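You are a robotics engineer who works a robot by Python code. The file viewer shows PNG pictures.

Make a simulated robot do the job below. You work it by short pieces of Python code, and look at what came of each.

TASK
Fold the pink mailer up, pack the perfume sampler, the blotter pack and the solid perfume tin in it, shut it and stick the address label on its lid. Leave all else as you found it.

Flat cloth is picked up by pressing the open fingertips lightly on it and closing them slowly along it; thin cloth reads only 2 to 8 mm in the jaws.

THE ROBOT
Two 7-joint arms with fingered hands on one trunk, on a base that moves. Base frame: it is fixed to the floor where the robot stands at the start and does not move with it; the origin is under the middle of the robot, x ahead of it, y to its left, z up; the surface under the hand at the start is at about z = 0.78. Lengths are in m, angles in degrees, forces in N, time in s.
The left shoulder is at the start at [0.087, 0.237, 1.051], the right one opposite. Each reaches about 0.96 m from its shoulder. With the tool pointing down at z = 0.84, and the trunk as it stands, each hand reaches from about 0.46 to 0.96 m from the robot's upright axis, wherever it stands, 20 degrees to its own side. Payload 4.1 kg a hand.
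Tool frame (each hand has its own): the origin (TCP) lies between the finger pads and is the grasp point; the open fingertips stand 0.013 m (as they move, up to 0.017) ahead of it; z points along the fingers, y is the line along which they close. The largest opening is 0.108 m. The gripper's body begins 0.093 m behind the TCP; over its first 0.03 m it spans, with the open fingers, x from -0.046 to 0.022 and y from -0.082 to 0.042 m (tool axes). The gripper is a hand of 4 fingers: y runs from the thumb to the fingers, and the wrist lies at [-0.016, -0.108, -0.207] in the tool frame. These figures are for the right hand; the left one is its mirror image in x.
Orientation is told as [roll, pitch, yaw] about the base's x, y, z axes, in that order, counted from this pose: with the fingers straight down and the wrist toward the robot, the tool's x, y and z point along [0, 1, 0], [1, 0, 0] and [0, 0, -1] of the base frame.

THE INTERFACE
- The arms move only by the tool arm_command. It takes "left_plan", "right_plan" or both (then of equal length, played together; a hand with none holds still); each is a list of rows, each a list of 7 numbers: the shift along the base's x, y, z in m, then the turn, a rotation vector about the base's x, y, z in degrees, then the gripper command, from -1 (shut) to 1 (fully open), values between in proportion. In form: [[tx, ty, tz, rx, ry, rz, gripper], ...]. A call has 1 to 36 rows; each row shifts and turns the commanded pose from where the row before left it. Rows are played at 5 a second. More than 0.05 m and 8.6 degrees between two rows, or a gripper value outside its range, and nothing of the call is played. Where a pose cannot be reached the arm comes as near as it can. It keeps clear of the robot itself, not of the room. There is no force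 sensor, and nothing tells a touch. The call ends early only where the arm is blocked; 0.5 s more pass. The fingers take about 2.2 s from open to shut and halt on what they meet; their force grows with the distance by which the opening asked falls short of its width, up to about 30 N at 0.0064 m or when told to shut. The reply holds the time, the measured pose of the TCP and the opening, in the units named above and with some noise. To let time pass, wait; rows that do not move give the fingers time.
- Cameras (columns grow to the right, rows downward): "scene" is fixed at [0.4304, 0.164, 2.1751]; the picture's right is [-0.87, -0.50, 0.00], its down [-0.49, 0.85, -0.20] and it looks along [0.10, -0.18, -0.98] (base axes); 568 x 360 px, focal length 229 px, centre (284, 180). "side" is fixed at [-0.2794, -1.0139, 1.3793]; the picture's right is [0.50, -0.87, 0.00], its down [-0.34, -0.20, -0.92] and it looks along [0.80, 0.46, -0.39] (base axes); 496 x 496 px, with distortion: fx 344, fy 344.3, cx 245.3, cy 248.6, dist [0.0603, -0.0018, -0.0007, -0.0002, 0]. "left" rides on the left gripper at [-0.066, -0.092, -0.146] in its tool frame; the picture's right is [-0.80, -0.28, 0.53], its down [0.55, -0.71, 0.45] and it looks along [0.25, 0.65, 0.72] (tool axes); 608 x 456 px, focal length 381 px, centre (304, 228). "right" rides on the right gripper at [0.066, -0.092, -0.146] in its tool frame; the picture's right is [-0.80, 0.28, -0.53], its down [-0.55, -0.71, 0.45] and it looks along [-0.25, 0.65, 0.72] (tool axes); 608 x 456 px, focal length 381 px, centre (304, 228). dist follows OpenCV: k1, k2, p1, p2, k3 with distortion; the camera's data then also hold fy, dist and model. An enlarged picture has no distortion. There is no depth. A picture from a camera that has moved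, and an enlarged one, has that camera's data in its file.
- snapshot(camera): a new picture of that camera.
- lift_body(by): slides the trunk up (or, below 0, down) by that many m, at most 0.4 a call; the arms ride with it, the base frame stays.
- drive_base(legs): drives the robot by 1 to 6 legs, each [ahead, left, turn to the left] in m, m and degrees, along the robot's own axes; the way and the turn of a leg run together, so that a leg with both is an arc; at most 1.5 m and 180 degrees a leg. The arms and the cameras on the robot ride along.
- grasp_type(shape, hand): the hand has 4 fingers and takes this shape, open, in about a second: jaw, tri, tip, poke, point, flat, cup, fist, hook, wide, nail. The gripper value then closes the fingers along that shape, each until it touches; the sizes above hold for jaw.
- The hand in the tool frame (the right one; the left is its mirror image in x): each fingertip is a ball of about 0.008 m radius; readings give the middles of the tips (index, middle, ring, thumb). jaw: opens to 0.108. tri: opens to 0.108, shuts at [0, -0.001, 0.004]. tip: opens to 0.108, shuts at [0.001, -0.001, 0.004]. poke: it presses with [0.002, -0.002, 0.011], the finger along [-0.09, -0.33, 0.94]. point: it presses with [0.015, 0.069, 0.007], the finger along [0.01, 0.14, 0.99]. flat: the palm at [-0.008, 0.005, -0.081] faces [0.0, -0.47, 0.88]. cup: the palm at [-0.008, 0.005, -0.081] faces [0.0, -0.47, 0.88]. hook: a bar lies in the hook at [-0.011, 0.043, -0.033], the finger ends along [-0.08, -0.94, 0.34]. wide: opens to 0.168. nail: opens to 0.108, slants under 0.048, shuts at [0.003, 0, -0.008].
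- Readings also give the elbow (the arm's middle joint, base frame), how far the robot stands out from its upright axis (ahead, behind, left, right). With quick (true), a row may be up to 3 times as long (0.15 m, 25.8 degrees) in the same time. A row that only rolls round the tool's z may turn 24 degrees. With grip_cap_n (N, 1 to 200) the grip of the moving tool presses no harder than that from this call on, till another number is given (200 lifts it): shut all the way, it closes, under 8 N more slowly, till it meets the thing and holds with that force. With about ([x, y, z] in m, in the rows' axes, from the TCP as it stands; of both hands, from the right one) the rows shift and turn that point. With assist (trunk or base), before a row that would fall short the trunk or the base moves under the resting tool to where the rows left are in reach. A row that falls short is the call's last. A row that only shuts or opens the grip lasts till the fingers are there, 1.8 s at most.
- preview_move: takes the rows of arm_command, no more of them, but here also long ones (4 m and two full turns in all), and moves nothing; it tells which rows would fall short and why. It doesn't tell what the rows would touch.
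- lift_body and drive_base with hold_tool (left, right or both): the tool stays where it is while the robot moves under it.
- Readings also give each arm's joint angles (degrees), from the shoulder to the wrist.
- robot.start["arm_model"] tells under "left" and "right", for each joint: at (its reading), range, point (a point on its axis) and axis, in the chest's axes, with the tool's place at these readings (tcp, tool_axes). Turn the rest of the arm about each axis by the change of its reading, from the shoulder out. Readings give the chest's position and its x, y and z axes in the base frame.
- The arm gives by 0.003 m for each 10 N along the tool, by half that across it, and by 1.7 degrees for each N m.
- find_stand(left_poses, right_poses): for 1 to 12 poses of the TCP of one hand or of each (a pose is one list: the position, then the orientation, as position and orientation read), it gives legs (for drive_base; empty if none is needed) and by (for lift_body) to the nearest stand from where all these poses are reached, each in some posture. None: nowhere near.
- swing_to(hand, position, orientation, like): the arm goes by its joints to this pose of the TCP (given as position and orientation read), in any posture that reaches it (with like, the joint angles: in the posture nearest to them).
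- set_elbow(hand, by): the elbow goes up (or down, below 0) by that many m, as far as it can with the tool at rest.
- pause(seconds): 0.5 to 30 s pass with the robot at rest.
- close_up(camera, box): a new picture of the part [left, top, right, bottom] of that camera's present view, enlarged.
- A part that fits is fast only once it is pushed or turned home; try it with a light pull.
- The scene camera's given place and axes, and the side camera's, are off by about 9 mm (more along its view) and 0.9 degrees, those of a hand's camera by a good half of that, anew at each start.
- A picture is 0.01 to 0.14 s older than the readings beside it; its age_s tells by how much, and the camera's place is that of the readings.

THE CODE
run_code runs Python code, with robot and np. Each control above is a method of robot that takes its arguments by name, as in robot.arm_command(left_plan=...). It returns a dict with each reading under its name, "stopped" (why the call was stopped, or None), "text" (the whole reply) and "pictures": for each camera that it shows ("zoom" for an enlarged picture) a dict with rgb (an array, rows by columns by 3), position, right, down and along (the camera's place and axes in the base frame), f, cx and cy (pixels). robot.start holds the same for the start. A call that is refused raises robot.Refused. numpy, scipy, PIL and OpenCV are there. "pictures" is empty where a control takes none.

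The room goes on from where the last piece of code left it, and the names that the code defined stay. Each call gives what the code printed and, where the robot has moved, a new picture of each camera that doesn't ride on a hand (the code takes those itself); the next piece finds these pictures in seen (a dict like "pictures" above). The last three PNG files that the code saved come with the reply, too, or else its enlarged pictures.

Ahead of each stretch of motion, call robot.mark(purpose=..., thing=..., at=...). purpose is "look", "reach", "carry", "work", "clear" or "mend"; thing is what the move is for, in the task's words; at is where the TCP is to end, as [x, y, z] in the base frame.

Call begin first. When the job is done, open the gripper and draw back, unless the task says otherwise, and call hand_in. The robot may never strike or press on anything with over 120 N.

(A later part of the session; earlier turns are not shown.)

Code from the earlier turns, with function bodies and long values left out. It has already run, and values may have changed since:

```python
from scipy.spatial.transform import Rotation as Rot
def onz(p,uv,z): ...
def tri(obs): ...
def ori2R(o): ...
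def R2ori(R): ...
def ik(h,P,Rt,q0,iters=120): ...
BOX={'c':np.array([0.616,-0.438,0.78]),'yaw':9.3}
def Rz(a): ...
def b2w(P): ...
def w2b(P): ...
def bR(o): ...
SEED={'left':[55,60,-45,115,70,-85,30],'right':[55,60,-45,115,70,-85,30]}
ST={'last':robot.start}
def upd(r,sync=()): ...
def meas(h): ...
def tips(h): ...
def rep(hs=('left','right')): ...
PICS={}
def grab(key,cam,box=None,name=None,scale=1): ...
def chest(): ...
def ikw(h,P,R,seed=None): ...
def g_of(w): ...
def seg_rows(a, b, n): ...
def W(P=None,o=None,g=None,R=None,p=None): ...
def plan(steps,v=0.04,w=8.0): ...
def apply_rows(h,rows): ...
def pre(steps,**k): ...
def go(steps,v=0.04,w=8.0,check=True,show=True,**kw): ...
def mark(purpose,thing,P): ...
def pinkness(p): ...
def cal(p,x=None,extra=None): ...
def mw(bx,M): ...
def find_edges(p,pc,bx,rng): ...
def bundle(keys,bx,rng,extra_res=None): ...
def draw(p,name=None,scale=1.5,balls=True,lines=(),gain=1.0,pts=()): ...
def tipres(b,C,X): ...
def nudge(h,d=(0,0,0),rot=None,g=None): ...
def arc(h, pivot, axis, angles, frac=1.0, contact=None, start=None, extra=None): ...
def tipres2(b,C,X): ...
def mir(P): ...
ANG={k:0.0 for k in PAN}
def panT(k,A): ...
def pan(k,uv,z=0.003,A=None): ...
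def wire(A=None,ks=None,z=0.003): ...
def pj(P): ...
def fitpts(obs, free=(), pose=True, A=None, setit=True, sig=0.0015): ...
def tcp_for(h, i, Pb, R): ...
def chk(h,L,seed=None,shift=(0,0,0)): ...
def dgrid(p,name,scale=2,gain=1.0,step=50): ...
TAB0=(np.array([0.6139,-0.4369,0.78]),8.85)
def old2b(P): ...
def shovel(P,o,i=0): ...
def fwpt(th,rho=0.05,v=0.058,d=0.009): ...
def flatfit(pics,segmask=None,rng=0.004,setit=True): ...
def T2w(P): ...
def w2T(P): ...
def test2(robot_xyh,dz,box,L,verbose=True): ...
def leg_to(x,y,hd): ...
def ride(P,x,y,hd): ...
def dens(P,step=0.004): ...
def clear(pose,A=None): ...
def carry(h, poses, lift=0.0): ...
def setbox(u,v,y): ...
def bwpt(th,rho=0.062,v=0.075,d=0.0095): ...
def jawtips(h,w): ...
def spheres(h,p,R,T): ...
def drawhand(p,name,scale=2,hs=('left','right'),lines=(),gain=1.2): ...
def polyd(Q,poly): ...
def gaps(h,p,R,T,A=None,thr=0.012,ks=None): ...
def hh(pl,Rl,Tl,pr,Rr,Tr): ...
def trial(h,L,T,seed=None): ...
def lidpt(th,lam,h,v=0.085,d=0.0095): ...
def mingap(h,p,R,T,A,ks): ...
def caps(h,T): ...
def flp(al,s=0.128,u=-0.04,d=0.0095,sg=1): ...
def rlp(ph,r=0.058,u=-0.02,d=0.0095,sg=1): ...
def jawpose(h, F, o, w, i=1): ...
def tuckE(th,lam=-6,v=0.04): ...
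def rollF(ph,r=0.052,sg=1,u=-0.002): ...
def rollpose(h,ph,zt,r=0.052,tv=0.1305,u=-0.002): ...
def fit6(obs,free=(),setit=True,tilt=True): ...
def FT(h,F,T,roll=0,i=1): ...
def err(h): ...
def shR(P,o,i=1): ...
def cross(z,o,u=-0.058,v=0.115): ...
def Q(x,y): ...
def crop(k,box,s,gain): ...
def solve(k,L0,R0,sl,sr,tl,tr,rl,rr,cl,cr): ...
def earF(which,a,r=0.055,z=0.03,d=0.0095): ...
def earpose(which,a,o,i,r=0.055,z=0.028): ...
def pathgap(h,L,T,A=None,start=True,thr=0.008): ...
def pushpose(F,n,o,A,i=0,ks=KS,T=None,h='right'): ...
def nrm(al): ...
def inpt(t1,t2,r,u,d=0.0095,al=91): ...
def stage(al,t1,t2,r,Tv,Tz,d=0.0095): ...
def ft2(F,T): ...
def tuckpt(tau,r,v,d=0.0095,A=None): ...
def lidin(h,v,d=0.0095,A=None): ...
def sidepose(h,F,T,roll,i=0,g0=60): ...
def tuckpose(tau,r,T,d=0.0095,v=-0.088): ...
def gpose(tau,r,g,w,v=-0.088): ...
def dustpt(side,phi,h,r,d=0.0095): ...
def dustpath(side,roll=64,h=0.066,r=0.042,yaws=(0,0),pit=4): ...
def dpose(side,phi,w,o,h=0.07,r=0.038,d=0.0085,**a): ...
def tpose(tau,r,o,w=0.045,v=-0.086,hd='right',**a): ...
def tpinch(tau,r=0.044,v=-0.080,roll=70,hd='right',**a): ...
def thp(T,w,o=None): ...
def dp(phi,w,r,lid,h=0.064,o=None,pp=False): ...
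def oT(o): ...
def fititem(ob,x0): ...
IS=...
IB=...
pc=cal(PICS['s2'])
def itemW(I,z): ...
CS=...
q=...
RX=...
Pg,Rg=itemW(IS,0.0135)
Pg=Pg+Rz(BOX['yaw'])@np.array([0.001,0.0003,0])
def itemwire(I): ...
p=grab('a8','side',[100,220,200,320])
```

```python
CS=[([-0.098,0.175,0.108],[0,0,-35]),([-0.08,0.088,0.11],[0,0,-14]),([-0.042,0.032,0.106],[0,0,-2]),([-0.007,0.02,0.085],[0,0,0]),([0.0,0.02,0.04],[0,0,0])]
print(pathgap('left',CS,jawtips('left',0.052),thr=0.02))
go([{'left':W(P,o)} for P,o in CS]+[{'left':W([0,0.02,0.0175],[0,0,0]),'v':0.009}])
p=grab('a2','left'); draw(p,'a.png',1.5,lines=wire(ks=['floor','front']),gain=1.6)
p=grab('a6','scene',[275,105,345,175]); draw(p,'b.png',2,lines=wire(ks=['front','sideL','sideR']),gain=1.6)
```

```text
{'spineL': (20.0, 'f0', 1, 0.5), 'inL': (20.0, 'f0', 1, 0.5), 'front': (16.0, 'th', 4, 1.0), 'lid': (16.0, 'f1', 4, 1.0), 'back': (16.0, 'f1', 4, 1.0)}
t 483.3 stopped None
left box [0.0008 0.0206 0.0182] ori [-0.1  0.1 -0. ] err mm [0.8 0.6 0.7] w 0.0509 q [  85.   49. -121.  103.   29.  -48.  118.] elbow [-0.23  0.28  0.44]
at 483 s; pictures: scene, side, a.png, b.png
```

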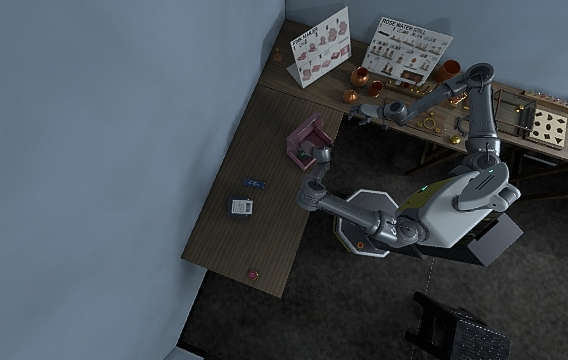

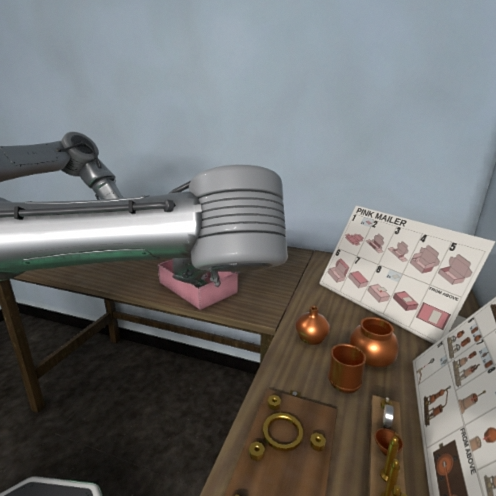

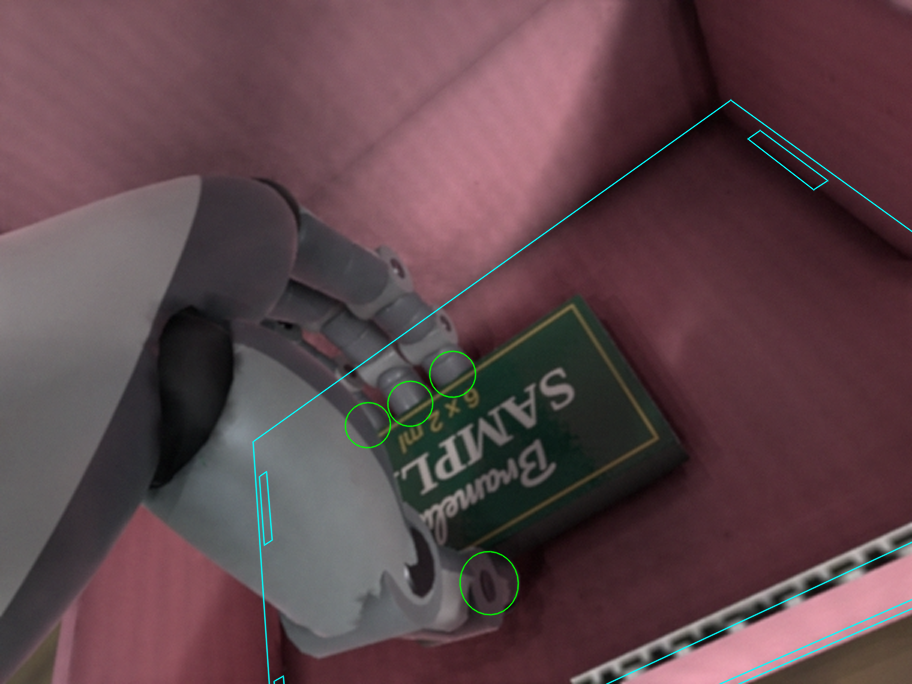

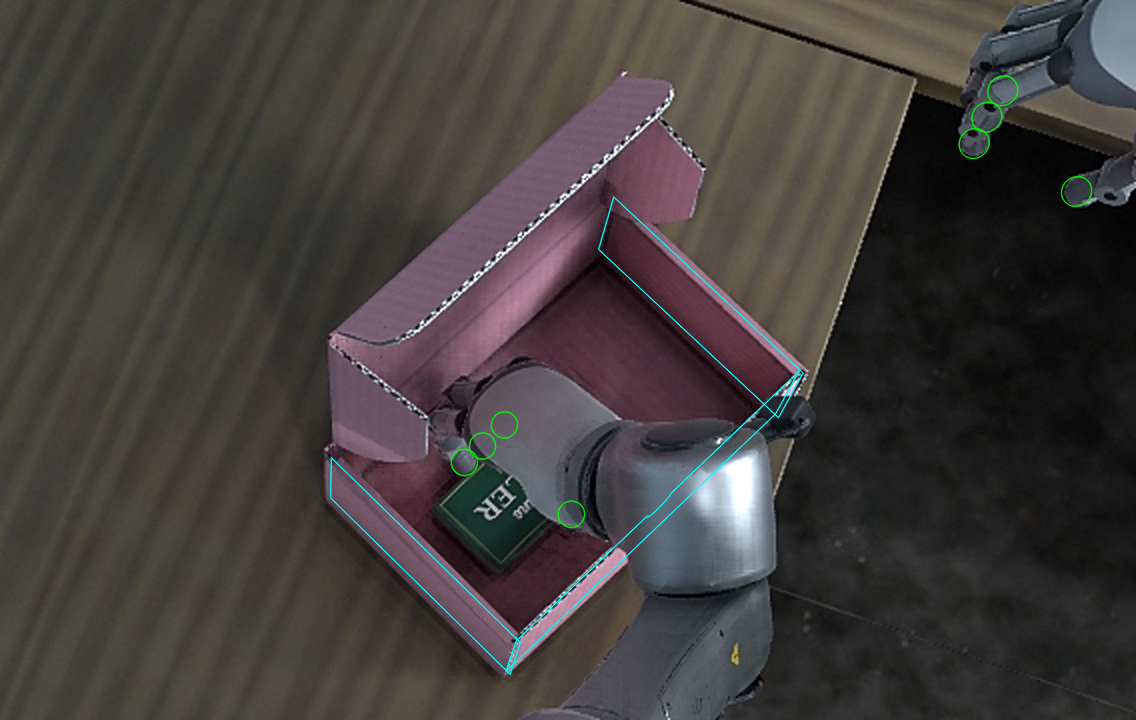

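```python
Pb,Rb=itemW(IB,0.013); print(Pb,w2b(Pb),R2ori(Rz(-BOX['yaw'])@Rb),R2ori(Rb))
for nm,P,R in [('blot',Pb,Rb),('blot hi',Pb+[0,0,0.09],Rb),('blot near',Pb+Rz(TAB0[1]+IB[2])@[-0.012,0,0],Rb),('tin',np.array([0.464,0.471,0.795]),ori2R([0,0,10]))]:
    q,ep,er,mg=ikw('left',P,R,[66,82,-111,98,-23,10,100]); print(nm,np.round(q),'ep %.4f er %.1f mg %d'%(ep,er,mg))
pc=cal(PICS['s1'])
for z in (0.06,0.08):
    E=np.array([onz(pc,np.array(px)/2.5,0.78+z) for px in [(391,530),(721,546),(705,769),(370,752),(323,470),(630,480),(603,826),(289,812),(656,508),(633,800)]]); print(z,np.round(E[:,:2],3).tolist())
print(robot.find_stand(left_poses=[[*map(float,Pb),*map(float,R2ori(Rb))],[*map(float,Pb+[0,0,0.09]),*map(float,R2ori(Rb))],[*map(float,b2w([0,0.02,0.03])),*map(float,R2ori(bR([0,0,0])))]])['text'])
```

```text
[0.7349 0.0226 0.793 ] [0.0777 0.4009 0.013 ] [  0.       0.     -56.7002] [  0.       0.     -72.5877]
blot [  66.   53. -146.   24.   51.   68.   66.] ep 0.0839 er 15.6 mg 1
blot hi [  71.   56. -146.   19.   37.   73.   75.] ep 0.0363 er 7.1 mg 1
blot near [  65.   53. -146.   24.   45.   67.   67.] ep 0.0452 er 8.7 mg 1
tin [-21.  97. -46.  70.  43.  12.  77.] ep 0.0000 er 0.0 mg 44
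0.06 [[0.78, 0.17], [0.677, 0.117], [0.641, 0.186], [0.744, 0.239], [0.812, 0.164], [0.717, 0.113], [0.661, 0.22], [0.757, 0.27], [0.704, 0.117], [0.657, 0.207]]
0.08 [[0.774, 0.17], [0.673, 0.118], [0.638, 0.185], [0.74, 0.237], [0.806, 0.164], [0.712, 0.114], [0.658, 0.219], [0.752, 0.268], [0.699, 0.118], [0.654, 0.206]]
legs: [[0.15, 0.15, 0.0]]
by: 0.0
at 483 s; pictures: scene, side
```

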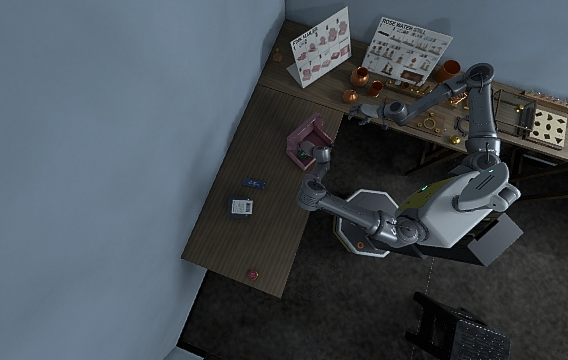

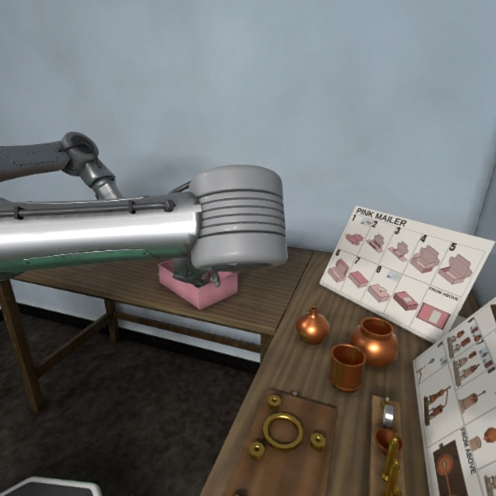

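```python
LABP=np.array([0.664,0.156,0.857]); LY=27.3
Rup=Rot.from_euler('z',LY,degrees=True).as_matrix()@ori2R([0,-90,0])@Rot.from_euler('z',180,degrees=True).as_matrix()
RupB=Rz(BOX['yaw'])@ori2R([0,-90,0])@Rot.from_euler('z',180,degrees=True).as_matrix()
TESTS=[('blot','left',Pb,Rb),('place','left',b2w([0,0.02,0.035]),bR([0,0,0])),('over','left',b2w([-0.07,0.07,0.11]),bR([0,0,-10])),('tin','left',np.array([0.464,0.471,0.795]),ori2R([0,0,0])),('tinpl','left',b2w([0,-0.07,0.02]),bR([0,0,0])),
('crest','left',b2w([-0.035,0.125,0.085]),bR([0,-40,-90])),('R0','right',b2w([0.085,0,0.265]),bR([15,-15,0])),('R1','right',b2w([-0.017,0,0.11]),bR([0,0,0])),('R2','right',b2w([-0.04,0,0.09]),bR([0,-15,0])),
('lab55','left',LABP,ori2R([0,-55,LY])),('pl55','left',b2w([-0.06,-0.02,0.09]),bR([0,-55,0])),('labup','left',LABP,Rup),('plup','left',b2w([-0.06,-0.02,0.10]),RupB)]
def test3(x,y,hd,dz,T=TESTS):
    c=np.array([x,y,1.0417+dz]); Rc=Rz(hd); out=[]
    for nm,h,P,R in T:
        q,ep,er,mg=ik(h,Rc.T@(P-c),Rc.T@R,SEED[h]); out.append('%s %d%s'%(nm,mg,'!' if ep>0.003 or er>1 else ''))
    print((x,y,hd,dz),' '.join(out))
for st in [(-0.155,-0.236,-22.5,0.15),(-0.07,-0.19,-22.5,0.15),(-0.07,-0.16,-22.5,0.15),(-0.07,-0.19,-15,0.15),(-0.05,-0.14,-25,0.15)]: test3(*st)
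```

```text
(-0.155, -0.236, -22.5, 0.15) blot 25! place 42 over 21 tin 49 tinpl 39 crest 26 R0 35 R1 33 R2 30 lab55 59 pl55 42 labup 48 plup 25
(-0.07, -0.19, -22.5, 0.15) blot 49 place 32 over 11 tin 37 tinpl 30 crest 37 R0 42 R1 33 R2 23 lab55 48 pl55 38 labup 30 plup 14
(-0.07, -0.16, -22.5, 0.15) blot 51 place 32 over 14 tin 1! tinpl 30 crest 39 R0 44 R1 34 R2 25 lab55 47 pl55 35 labup 30 plup 15
(-0.07, -0.19, -15, 0.15) blot 48 place 34 over 16 tin 40 tinpl 33 crest 36 R0 38 R1 31 R2 19 lab55 52 pl55 35 labup 35 plup 18
(-0.05, -0.14, -25, 0.15) blot 55 place 29 over 11 tin 1! tinpl 28 crest 42 R0 43 R1 34 R2 25 lab55 43 pl55 34 labup 25 plup 13
at 483 s; pictures: none, as the robot has not moved
```

```python
test3(-0.09,-0.19,-22.5,0.15)
mark('clear','perfume sampler',[-0.08,0.10,0.115])
OUT=[([-0.004,0.02,0.06],[0,0,0]),([-0.012,0.021,0.095],[0,0,0]),([-0.045,0.035,0.115],[0,0,-3]),([-0.085,0.11,0.12],[0,0,-20]),([-0.06,0.24,0.125],[0,0,-45])]
print(pathgap('left',OUT,jawtips('left',0.068),thr=0.02))
go([{'left':{'g':g_of(0.068)},'n':2}]+[{'left':W(P,o)} for P,o in OUT[:3]]+[{'left':W(P,o,g_of(0.06))} for P,o in OUT[3:]])
mark('reach','blotter pack',w2b(Pb))
leg=leg_to(-0.09,-0.19,-22.5); print(leg)
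r=upd(robot.drive_base(legs=[leg],hold_tool='right'),('left','right')); print(r['stopped'],r['robot x, y, heading']); rep()
p=grab('a6','scene',[235,105,345,215]); draw(p,'b.png',2.5,lines=wire(ks=['front','sideL','sideR'])+itemwire(IB),gain=1.6)
p=grab('a2','left'); draw(p,'a.png',1.5,lines=itemwire(IB),gain=1.3)
```

```text
(-0.09, -0.19, -22.5, 0.15) blot 47 place 34 over 14 tin 38 tinpl 32 crest 35 R0 44 R1 35 R2 25 lab55 51 pl55 39 labup 34 plup 17
{'floor': (10.0, 'f0', 0, 0.17), 'front': (10.0, 'th', 0, 0.33), 'back': (12.0, 'f1', 0, 0.17), 'lid': (14.0, 'f1', 0, 0.33), 'TABLE': (13.0, 'f0', 0, 0.17), 'dustL': (18.0, 'f2', 3, 0.33)}
t 487.8 stopped None
left box [-0.0595  0.2416  0.1266] ori [  0.2  -0.2 -44.8] err mm [0.5 1.6 1.6] w 0.0596 q [ 105.   83. -135.  112.  105.  -10.   -8.] elbow [-0.37  0.42  0.56]
[0.04227980708471538, 0.06751938916251576, 0.0]
None [-0.0868, -0.1918, -22.4]
t 490.4 stopped None
left box [-0.0101  0.3026  0.1269] ori [  0.1   0.3 -44.9] err mm [0. 0. 0.] w 0.0596 q [ 105.   83. -135.  112.  105.  -10.   -7.] elbow [-0.32  0.48  0.56]
right box [-0.0917 -0.2538  0.1792] ori [  8.  -12.   15.1] err mm [0. 0. 0.] w 0.0483 q [  83.   75. -107.  131.   12.  -37.  101.] elbow [-0.4  -0.6   0.49]
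at 490 s; pictures: scene, side, b.png, a.png
```

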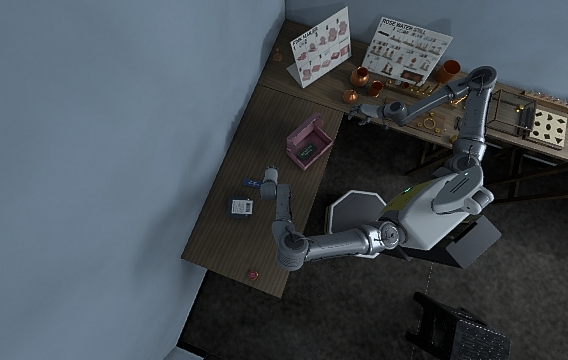

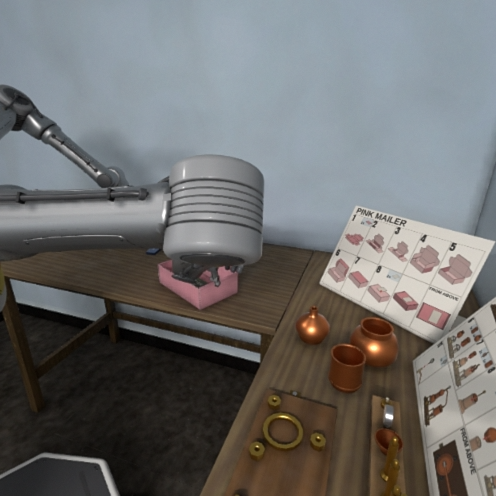

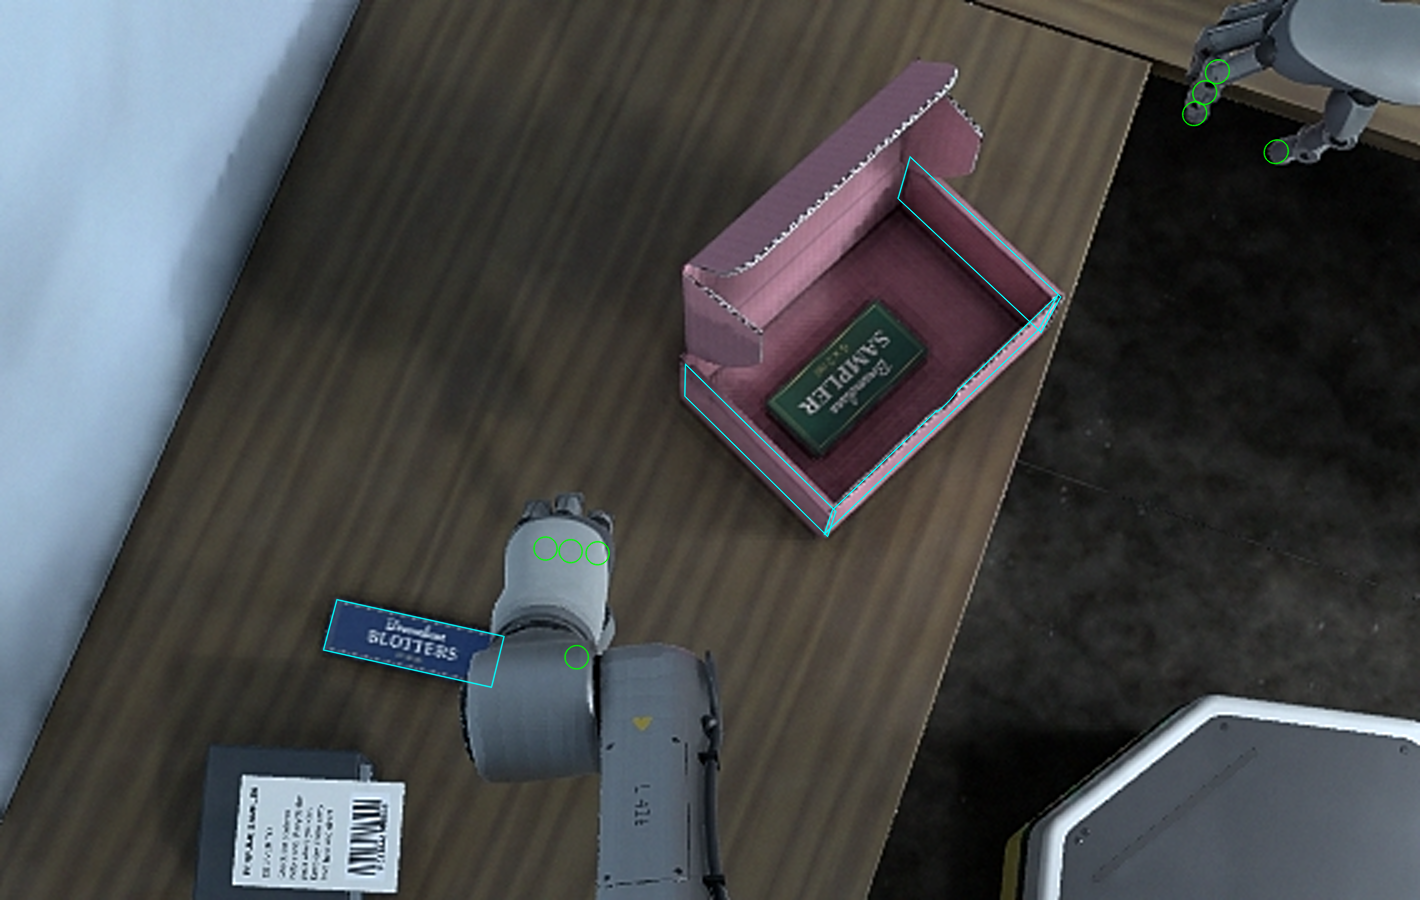

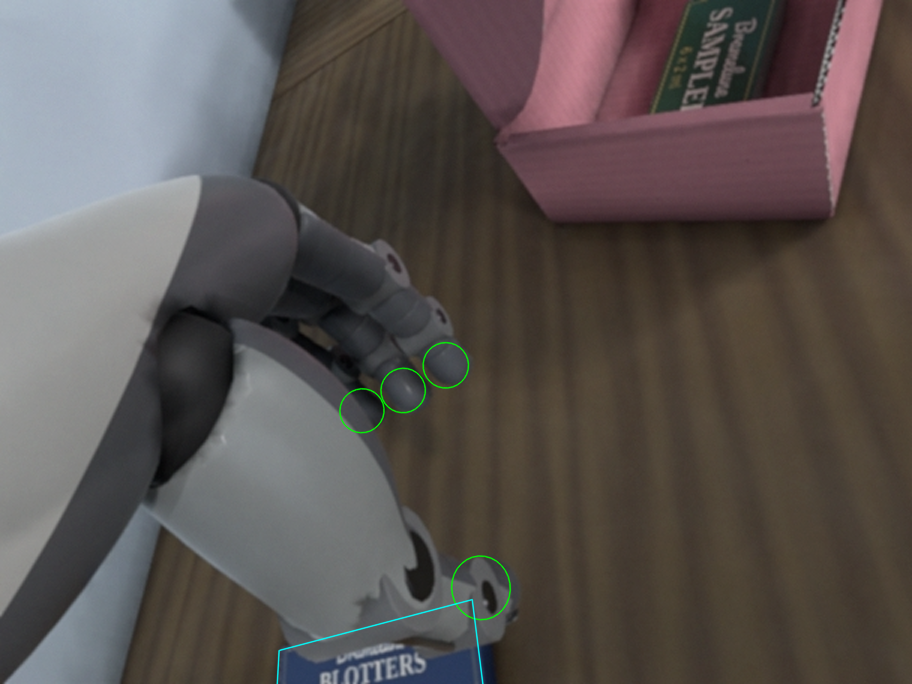

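```python
st=[{'left':{'p':Pb+[0,0,0.075]+Rz(BOX['yaw'])@[-0.01,-0.012,0],'R':Rb,'g':g_of(0.058)}},{'left':{'p':Pb+[0,0,0.035]}}]
print(pre(st+[{'left':{'p':Pb}}]))
go(st)
p=grab('a2','left'); draw(p,'a.png',2,lines=itemwire(IB),gain=1.3)
p=grab('a6','scene',[222,160,292,225]); draw(p,'b.png',2,lines=itemwire(IB),gain=1.6)
p=grab('a3','right'); draw(p,'c.png',1.5,lines=itemwire(IB),gain=1.3)
```

```text
7 rows; every row is in reach
True
t 492.6 stopped None
left box [0.0794 0.3989 0.0493] ori [ -0.1   0.2 -56.7] err mm [ 1.6 -2.   1.3] w 0.0579 q [ 67.  71. -88.  64. 140. -46. -68.] elbow [-0.27  0.47  0.42]
at 493 s; pictures: scene, side, a.png, b.png, c.png
```

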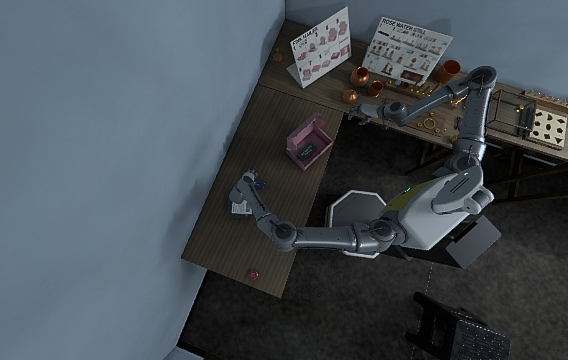

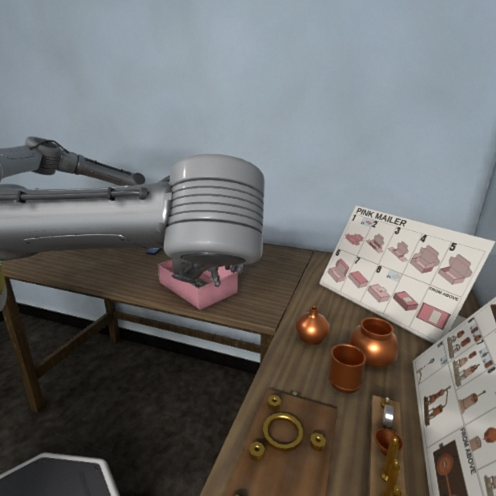

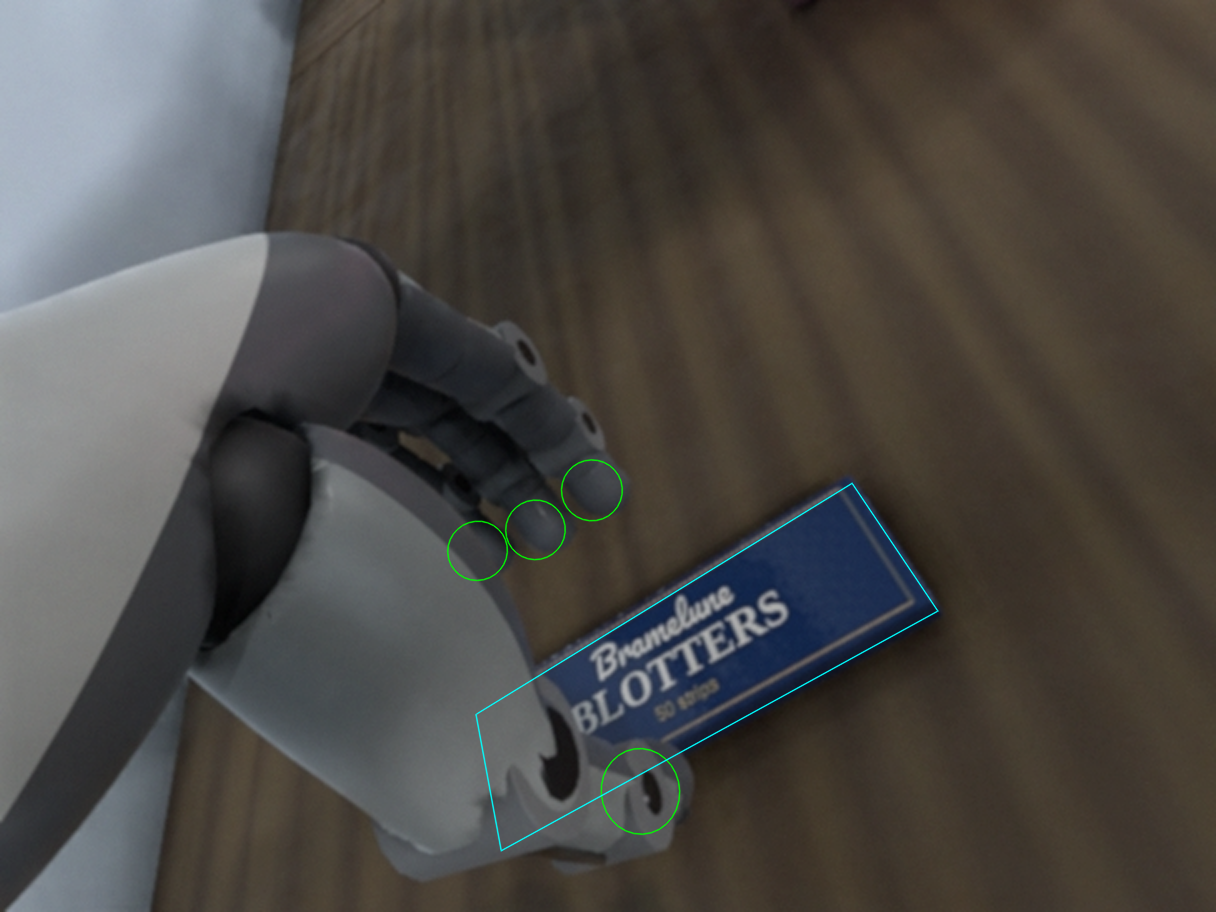

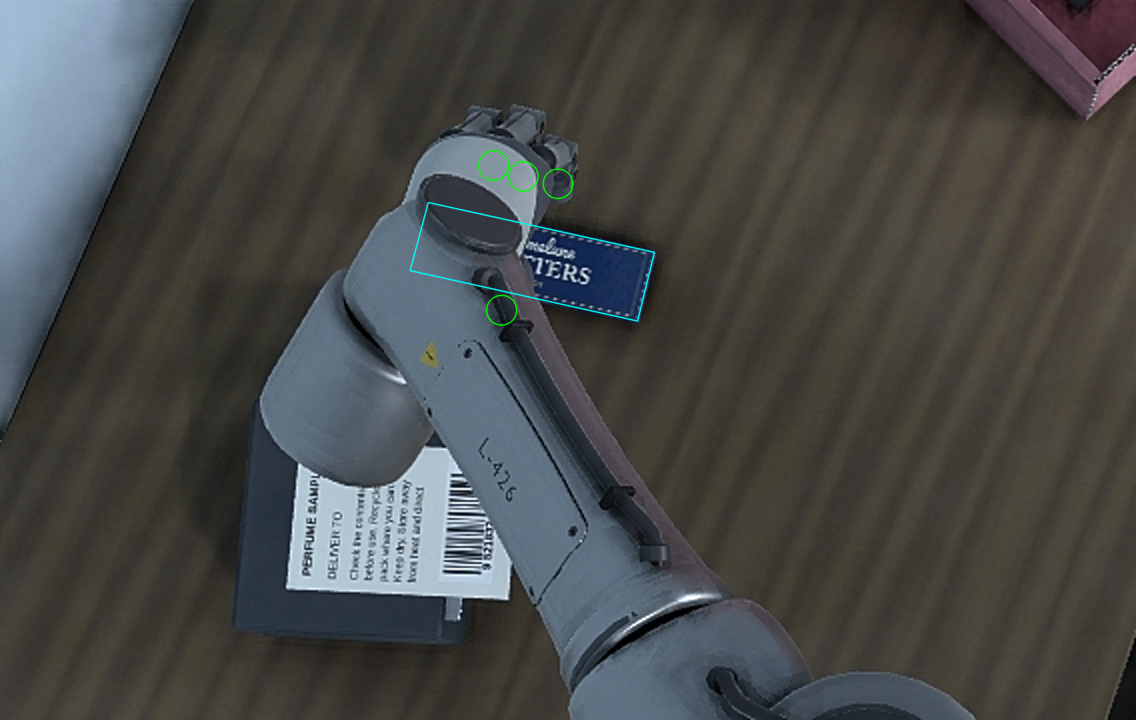

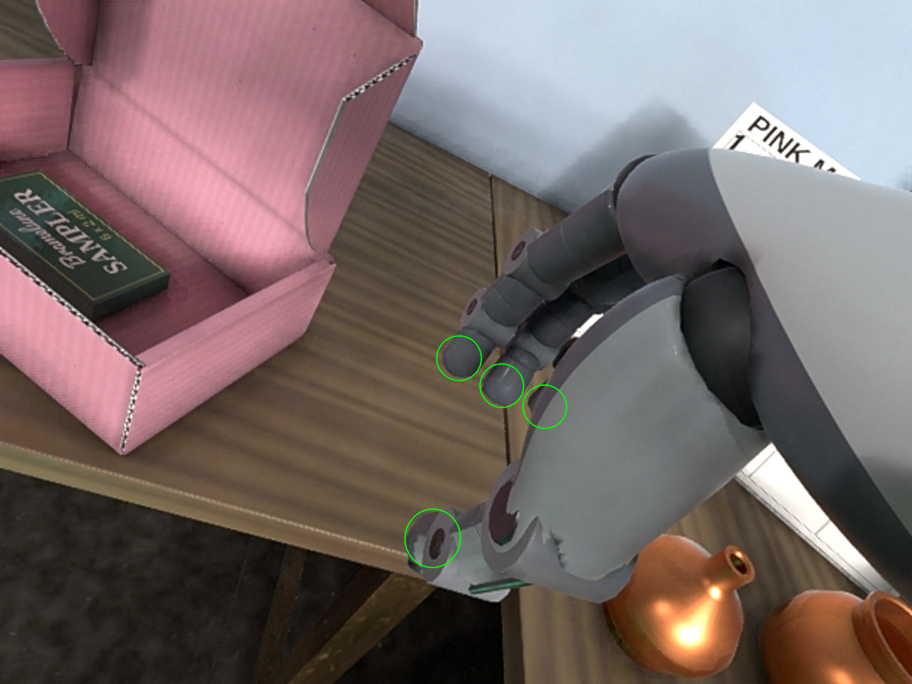

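```python
Rb2=Rb@Rot.from_euler('x',1.2,degrees=True).as_matrix()
print(R2ori(Rz(-R2ori(Rb)[2])@Rb2))
if (Rb2@[0,-1,0])[2]>0: Rb2=Rb@Rot.from_euler('x',-1.2,degrees=True).as_matrix()
Pb2=Pb+[0,0,-0.0008]+Rz(BOX['yaw'])@[-0.0005,0.0005,0]
go([{'left':{'p':Pb2,'R':Rb2,'g':g_of(0.054)},'v':0.012},{'left':{'g':g_of(0.043)},'n':1},{'left':{'g':-1},'n':2}],grip_cap_n=11)
print(np.round(np.array([w2T(t) for t in tips('left')]),4)); zg=w2b(meas('left')[0])[2]
mark('carry','blotter pack',[0,0.02,0.034])
go([{'left':{'p':Pb2+[0,0,0.012]},'n':1},{'left':W([0.055,0.37,0.06],[0,1.2,-55])}])
p=grab('a2','left'); draw(p,'a.png',1.5,gain=1.4)
```

```text
[ 0.   1.2 -0. ]
t 495.3 stopped None
left box [0.0753 0.3982 0.0143] ori [ -0.2  -1.  -56.6] err mm [-2.  -3.2  2.1] w 0.0365 q [ 62.  68. -84.  60. 141. -45. -71.] elbow [-0.27  0.47  0.39]
[[0.1817 0.4084 0.0107]
 [0.201  0.411  0.0105]
 [0.2165 0.4131 0.015 ]
 [0.1846 0.4601 0.0108]]
t 496.4 stopped None
left box [0.0539 0.3649 0.0603] ori [  0.    0.9 -54.8] err mm [-1.1 -5.1  0.3] w 0.0359 q [ 71.  76. -94.  80. 134. -36. -56.] elbow [-0.29  0.48  0.45]
at 496 s; pictures: scene, side, a.png
```

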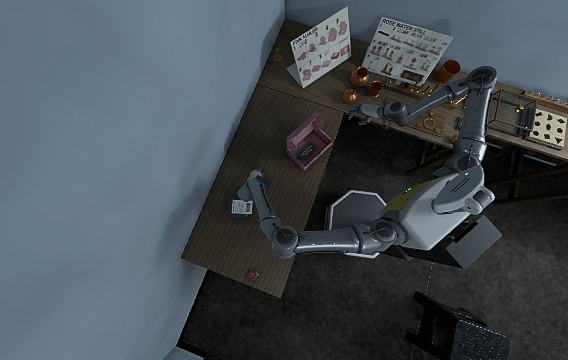

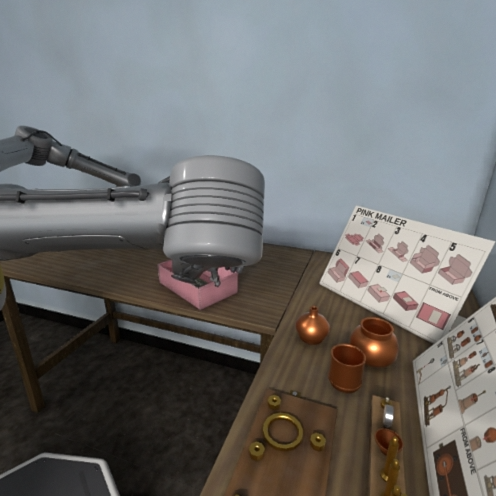

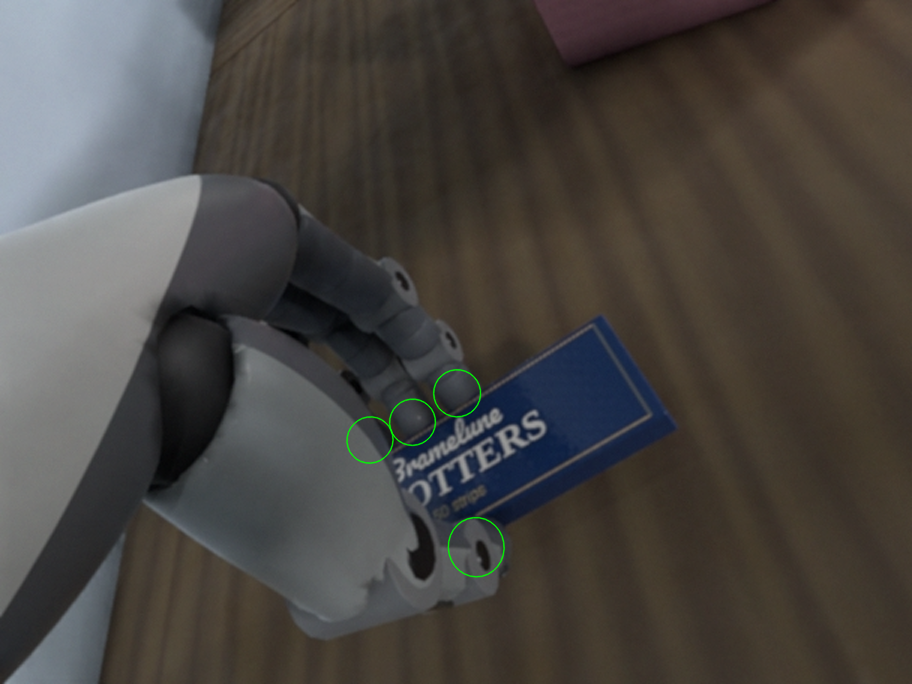

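```python
CS=[([-0.045,0.245,0.112],[0,0,-42]),([-0.07,0.15,0.112],[0,-1,-26]),([-0.068,0.08,0.11],[0,-1.2,-12]),([-0.036,0.032,0.106],[0,-1.2,-2]),([-0.005,0.0205,0.085],[0,-1.2,0]),([0.0,0.0205,0.052],[0,-1.2,0])]
print(pathgap('left',CS,jawtips('left',0.038),thr=0.02))
go([{'left':W(P,o)} for P,o in CS]+[{'left':W([0,0.0205,0.0335],[0,-1.2,0]),'v':0.007}])
p=grab('a2','left'); draw(p,'a.png',1.5,lines=wire(ks=['floor','front']),gain=1.6)
p=grab('a3','right',[0,0,280,320]); draw(p,'c.png',1.6,gain=1.4)
```

```text
{}
t 501.9 stopped None
left box [-0.0005  0.0179  0.0328] ori [ 0.  -1.3 -0. ] err mm [-0.5 -2.6 -0.7] w 0.0363 q [ 44.  38. -63. 110.  18. -84.  81.] elbow [-0.26  0.34  0.21]
at 502 s; pictures: scene, side, a.png, c.png
```

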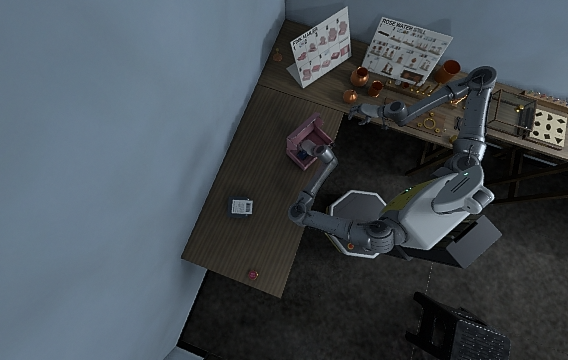

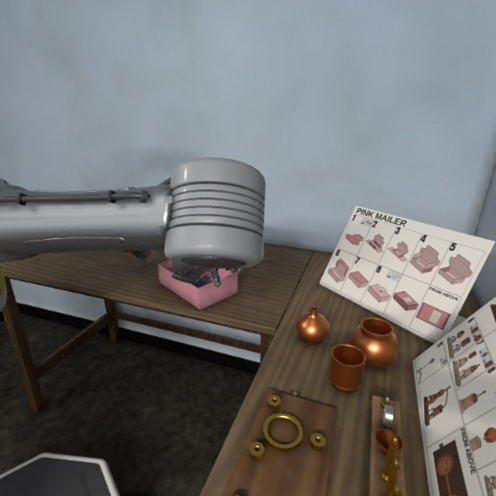

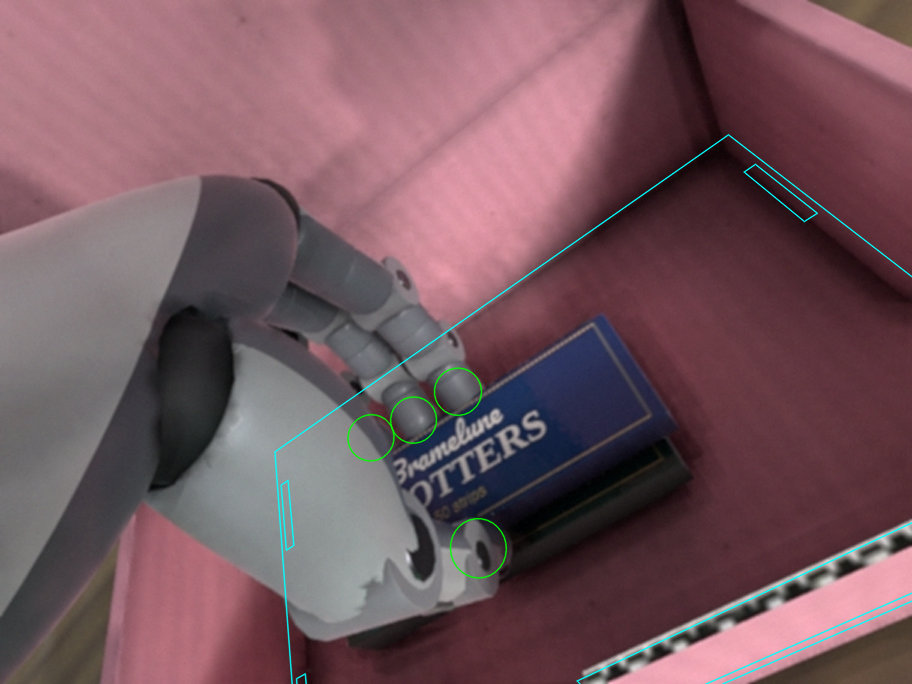

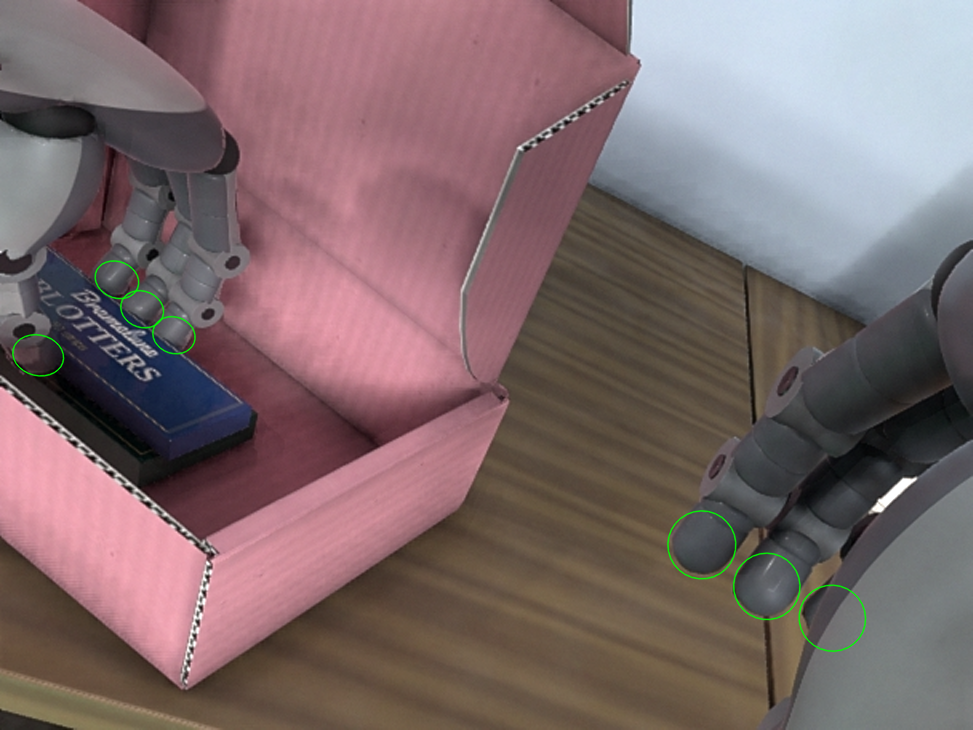

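```python
TIN=np.array([0.4642,0.4715,0.78])
OUT=[([-0.004,0.02,0.07],[0,0,0]),([-0.014,0.022,0.098],[0,0,0]),([-0.05,0.04,0.118],[0,0,1]),([-0.10,0.14,0.125],[0,0,5])]
mid={'p':np.array([0.468,0.09,0.905]),'R':ori2R([0,0,0]),'g':g_of(0.07)}
st1=[{'left':W([0,0.0205,0.035],[0,-1.2,0],g_of(0.054)),'n':2}]+[{'left':W(P,o)} for P,o in OUT]+[{'left':mid}]
st2=[{'left':{'p':TIN+[0,-0.02,0.105],'R':ori2R([0,0,8])}},{'left':{'p':TIN+[0,0,0.055]}},{'left':{'p':TIN+[0,0,0.014]}}]
print(pathgap('left',OUT,jawtips('left',0.054),thr=0.02)); ok=pre(st1+st2)
if ok:
    mark('clear','blotter pack',OUT[2][0]); go(st1[:4],show=False)
    mark('reach','solid perfume tin',w2b(TIN+[0,0,0.014])); go(st1[4:])
    p=grab('l1','left'); draw(p,'a.png',2,gain=1.3)
    p=grab('a6','scene',[275,105,345,175]); draw(p,'b.png',2,lines=wire(ks=['front','sideL','sideR']),gain=1.6)
```

```text
{'front': (14.0, 'th', 0, 0.17), 'back': (17.0, 'f1', 0, 0.17), 'lid': (17.0, 'f1', 0, 0.17)}
30 rows; every row is in reach
t 507.7 stopped None
left box [-0.1972  0.3892  0.1257] ori [ 0.   0.2 15.9] err mm [ 0.3 -3.5  0.7] w 0.0689 q [  -2.   24.   21.  144.   20. -111.   22.] elbow [-0.52  0.36  0.07]
at 508 s; pictures: scene, side, a.png, b.png
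```

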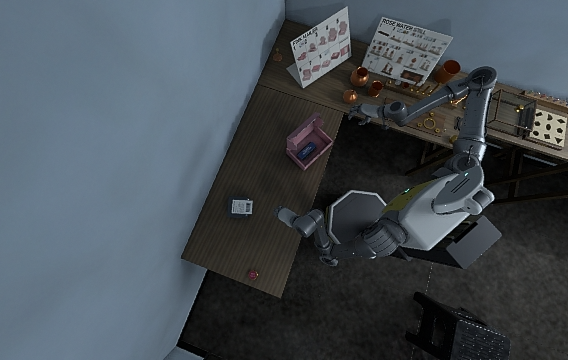

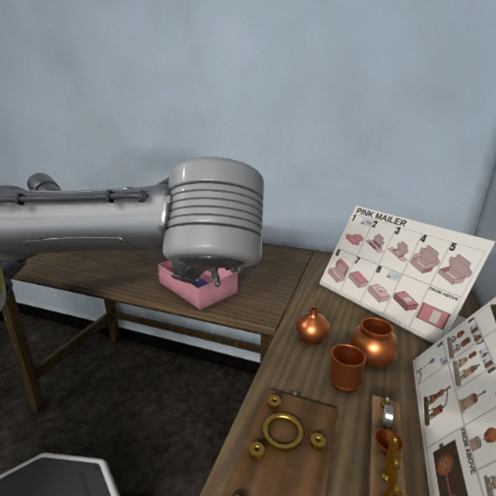

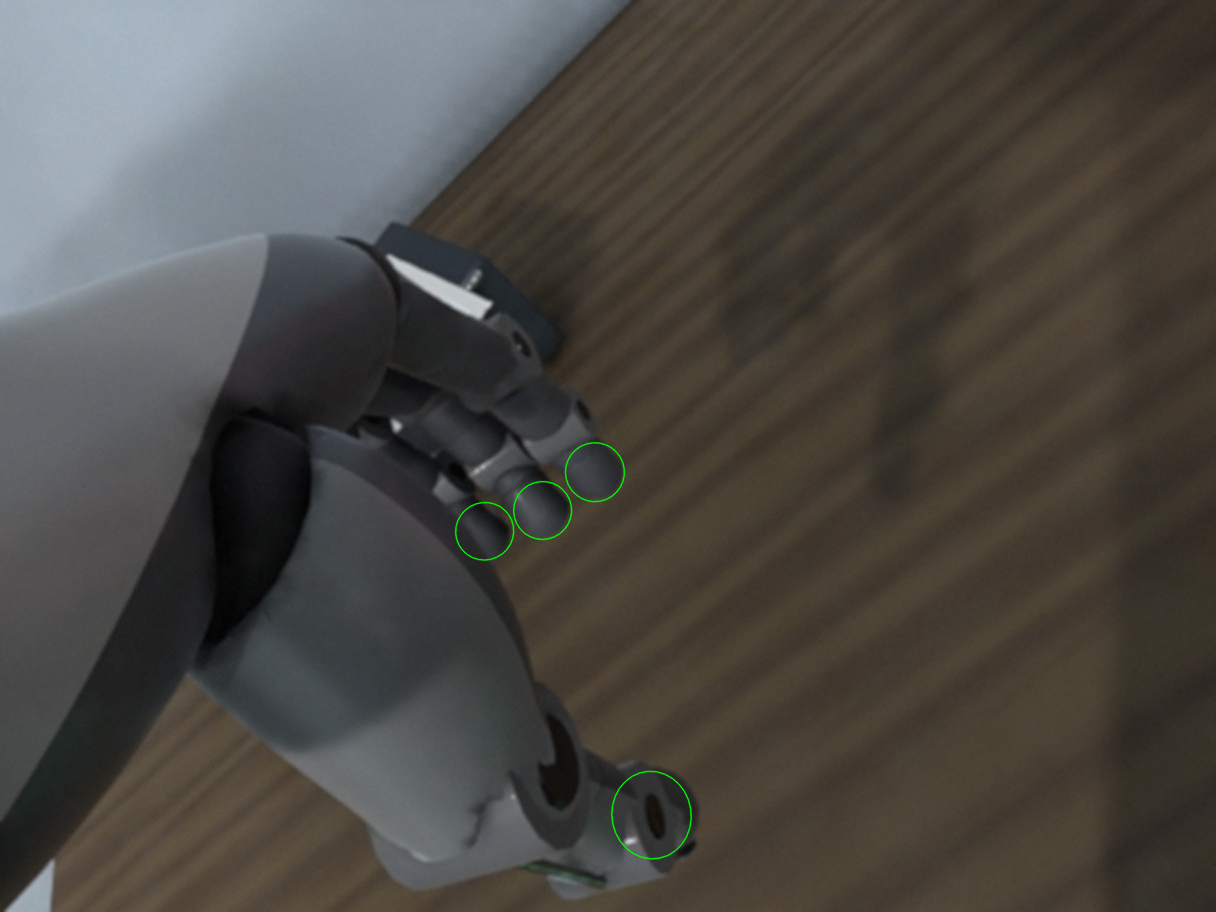

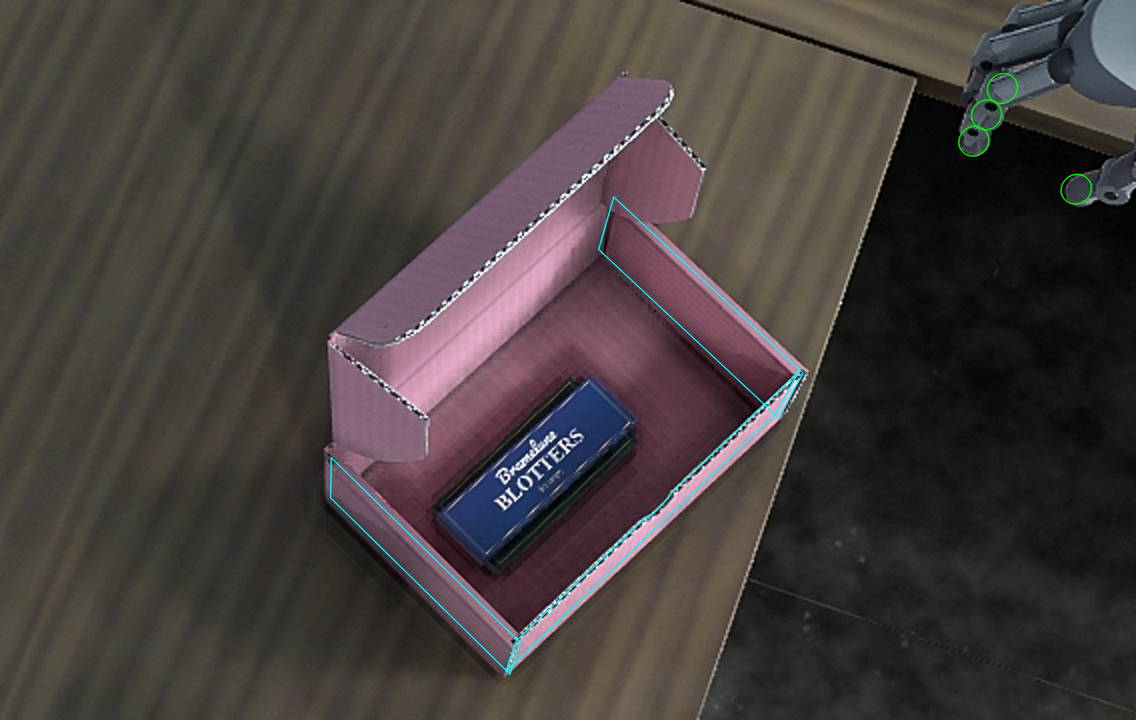

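```python
st2=[{'left':{'p':TIN+[0.008,-0.03,0.105],'R':ori2R([0,0,4])}},{'left':{'p':TIN+[0,0,0.06]}}]
print(pre(st2+[{'left':{'p':TIN+[0,0,0.014]}}]))
go(st2); print(ST['last']['left_elbow'],w2T(ST['last']['left_elbow']))
circ=lambda c,r,z:[c+np.array([r*np.cos(a),r*np.sin(a),z]) for a in np.linspace(0,2*np.pi,37)]
p=grab('t1','left'); draw(p,'a.png',2,lines=[circ(TIN,0.025,0.018),circ(TIN,0.025,0)],gain=1.3)
p=grab('l2','side',[95,195,165,265]); draw(p,'b.png',2,balls=False,gain=1.3)
```

```text
13 rows; every row is in reach
True
t 510.4 stopped None
left box [-0.3043  0.757   0.0599] ori [ 0.1  0.1 19.7] err mm [ 1.2 -1.5 -0.1] w 0.069 q [-16.  42.  57.  94.  51. -81. -16.] elbow [-0.61  0.48  0.15]
[0.0969, 0.288, 0.9341] [-0.3993  0.7958  0.1541]
at 510 s; pictures: scene, side, a.png, b.png
```

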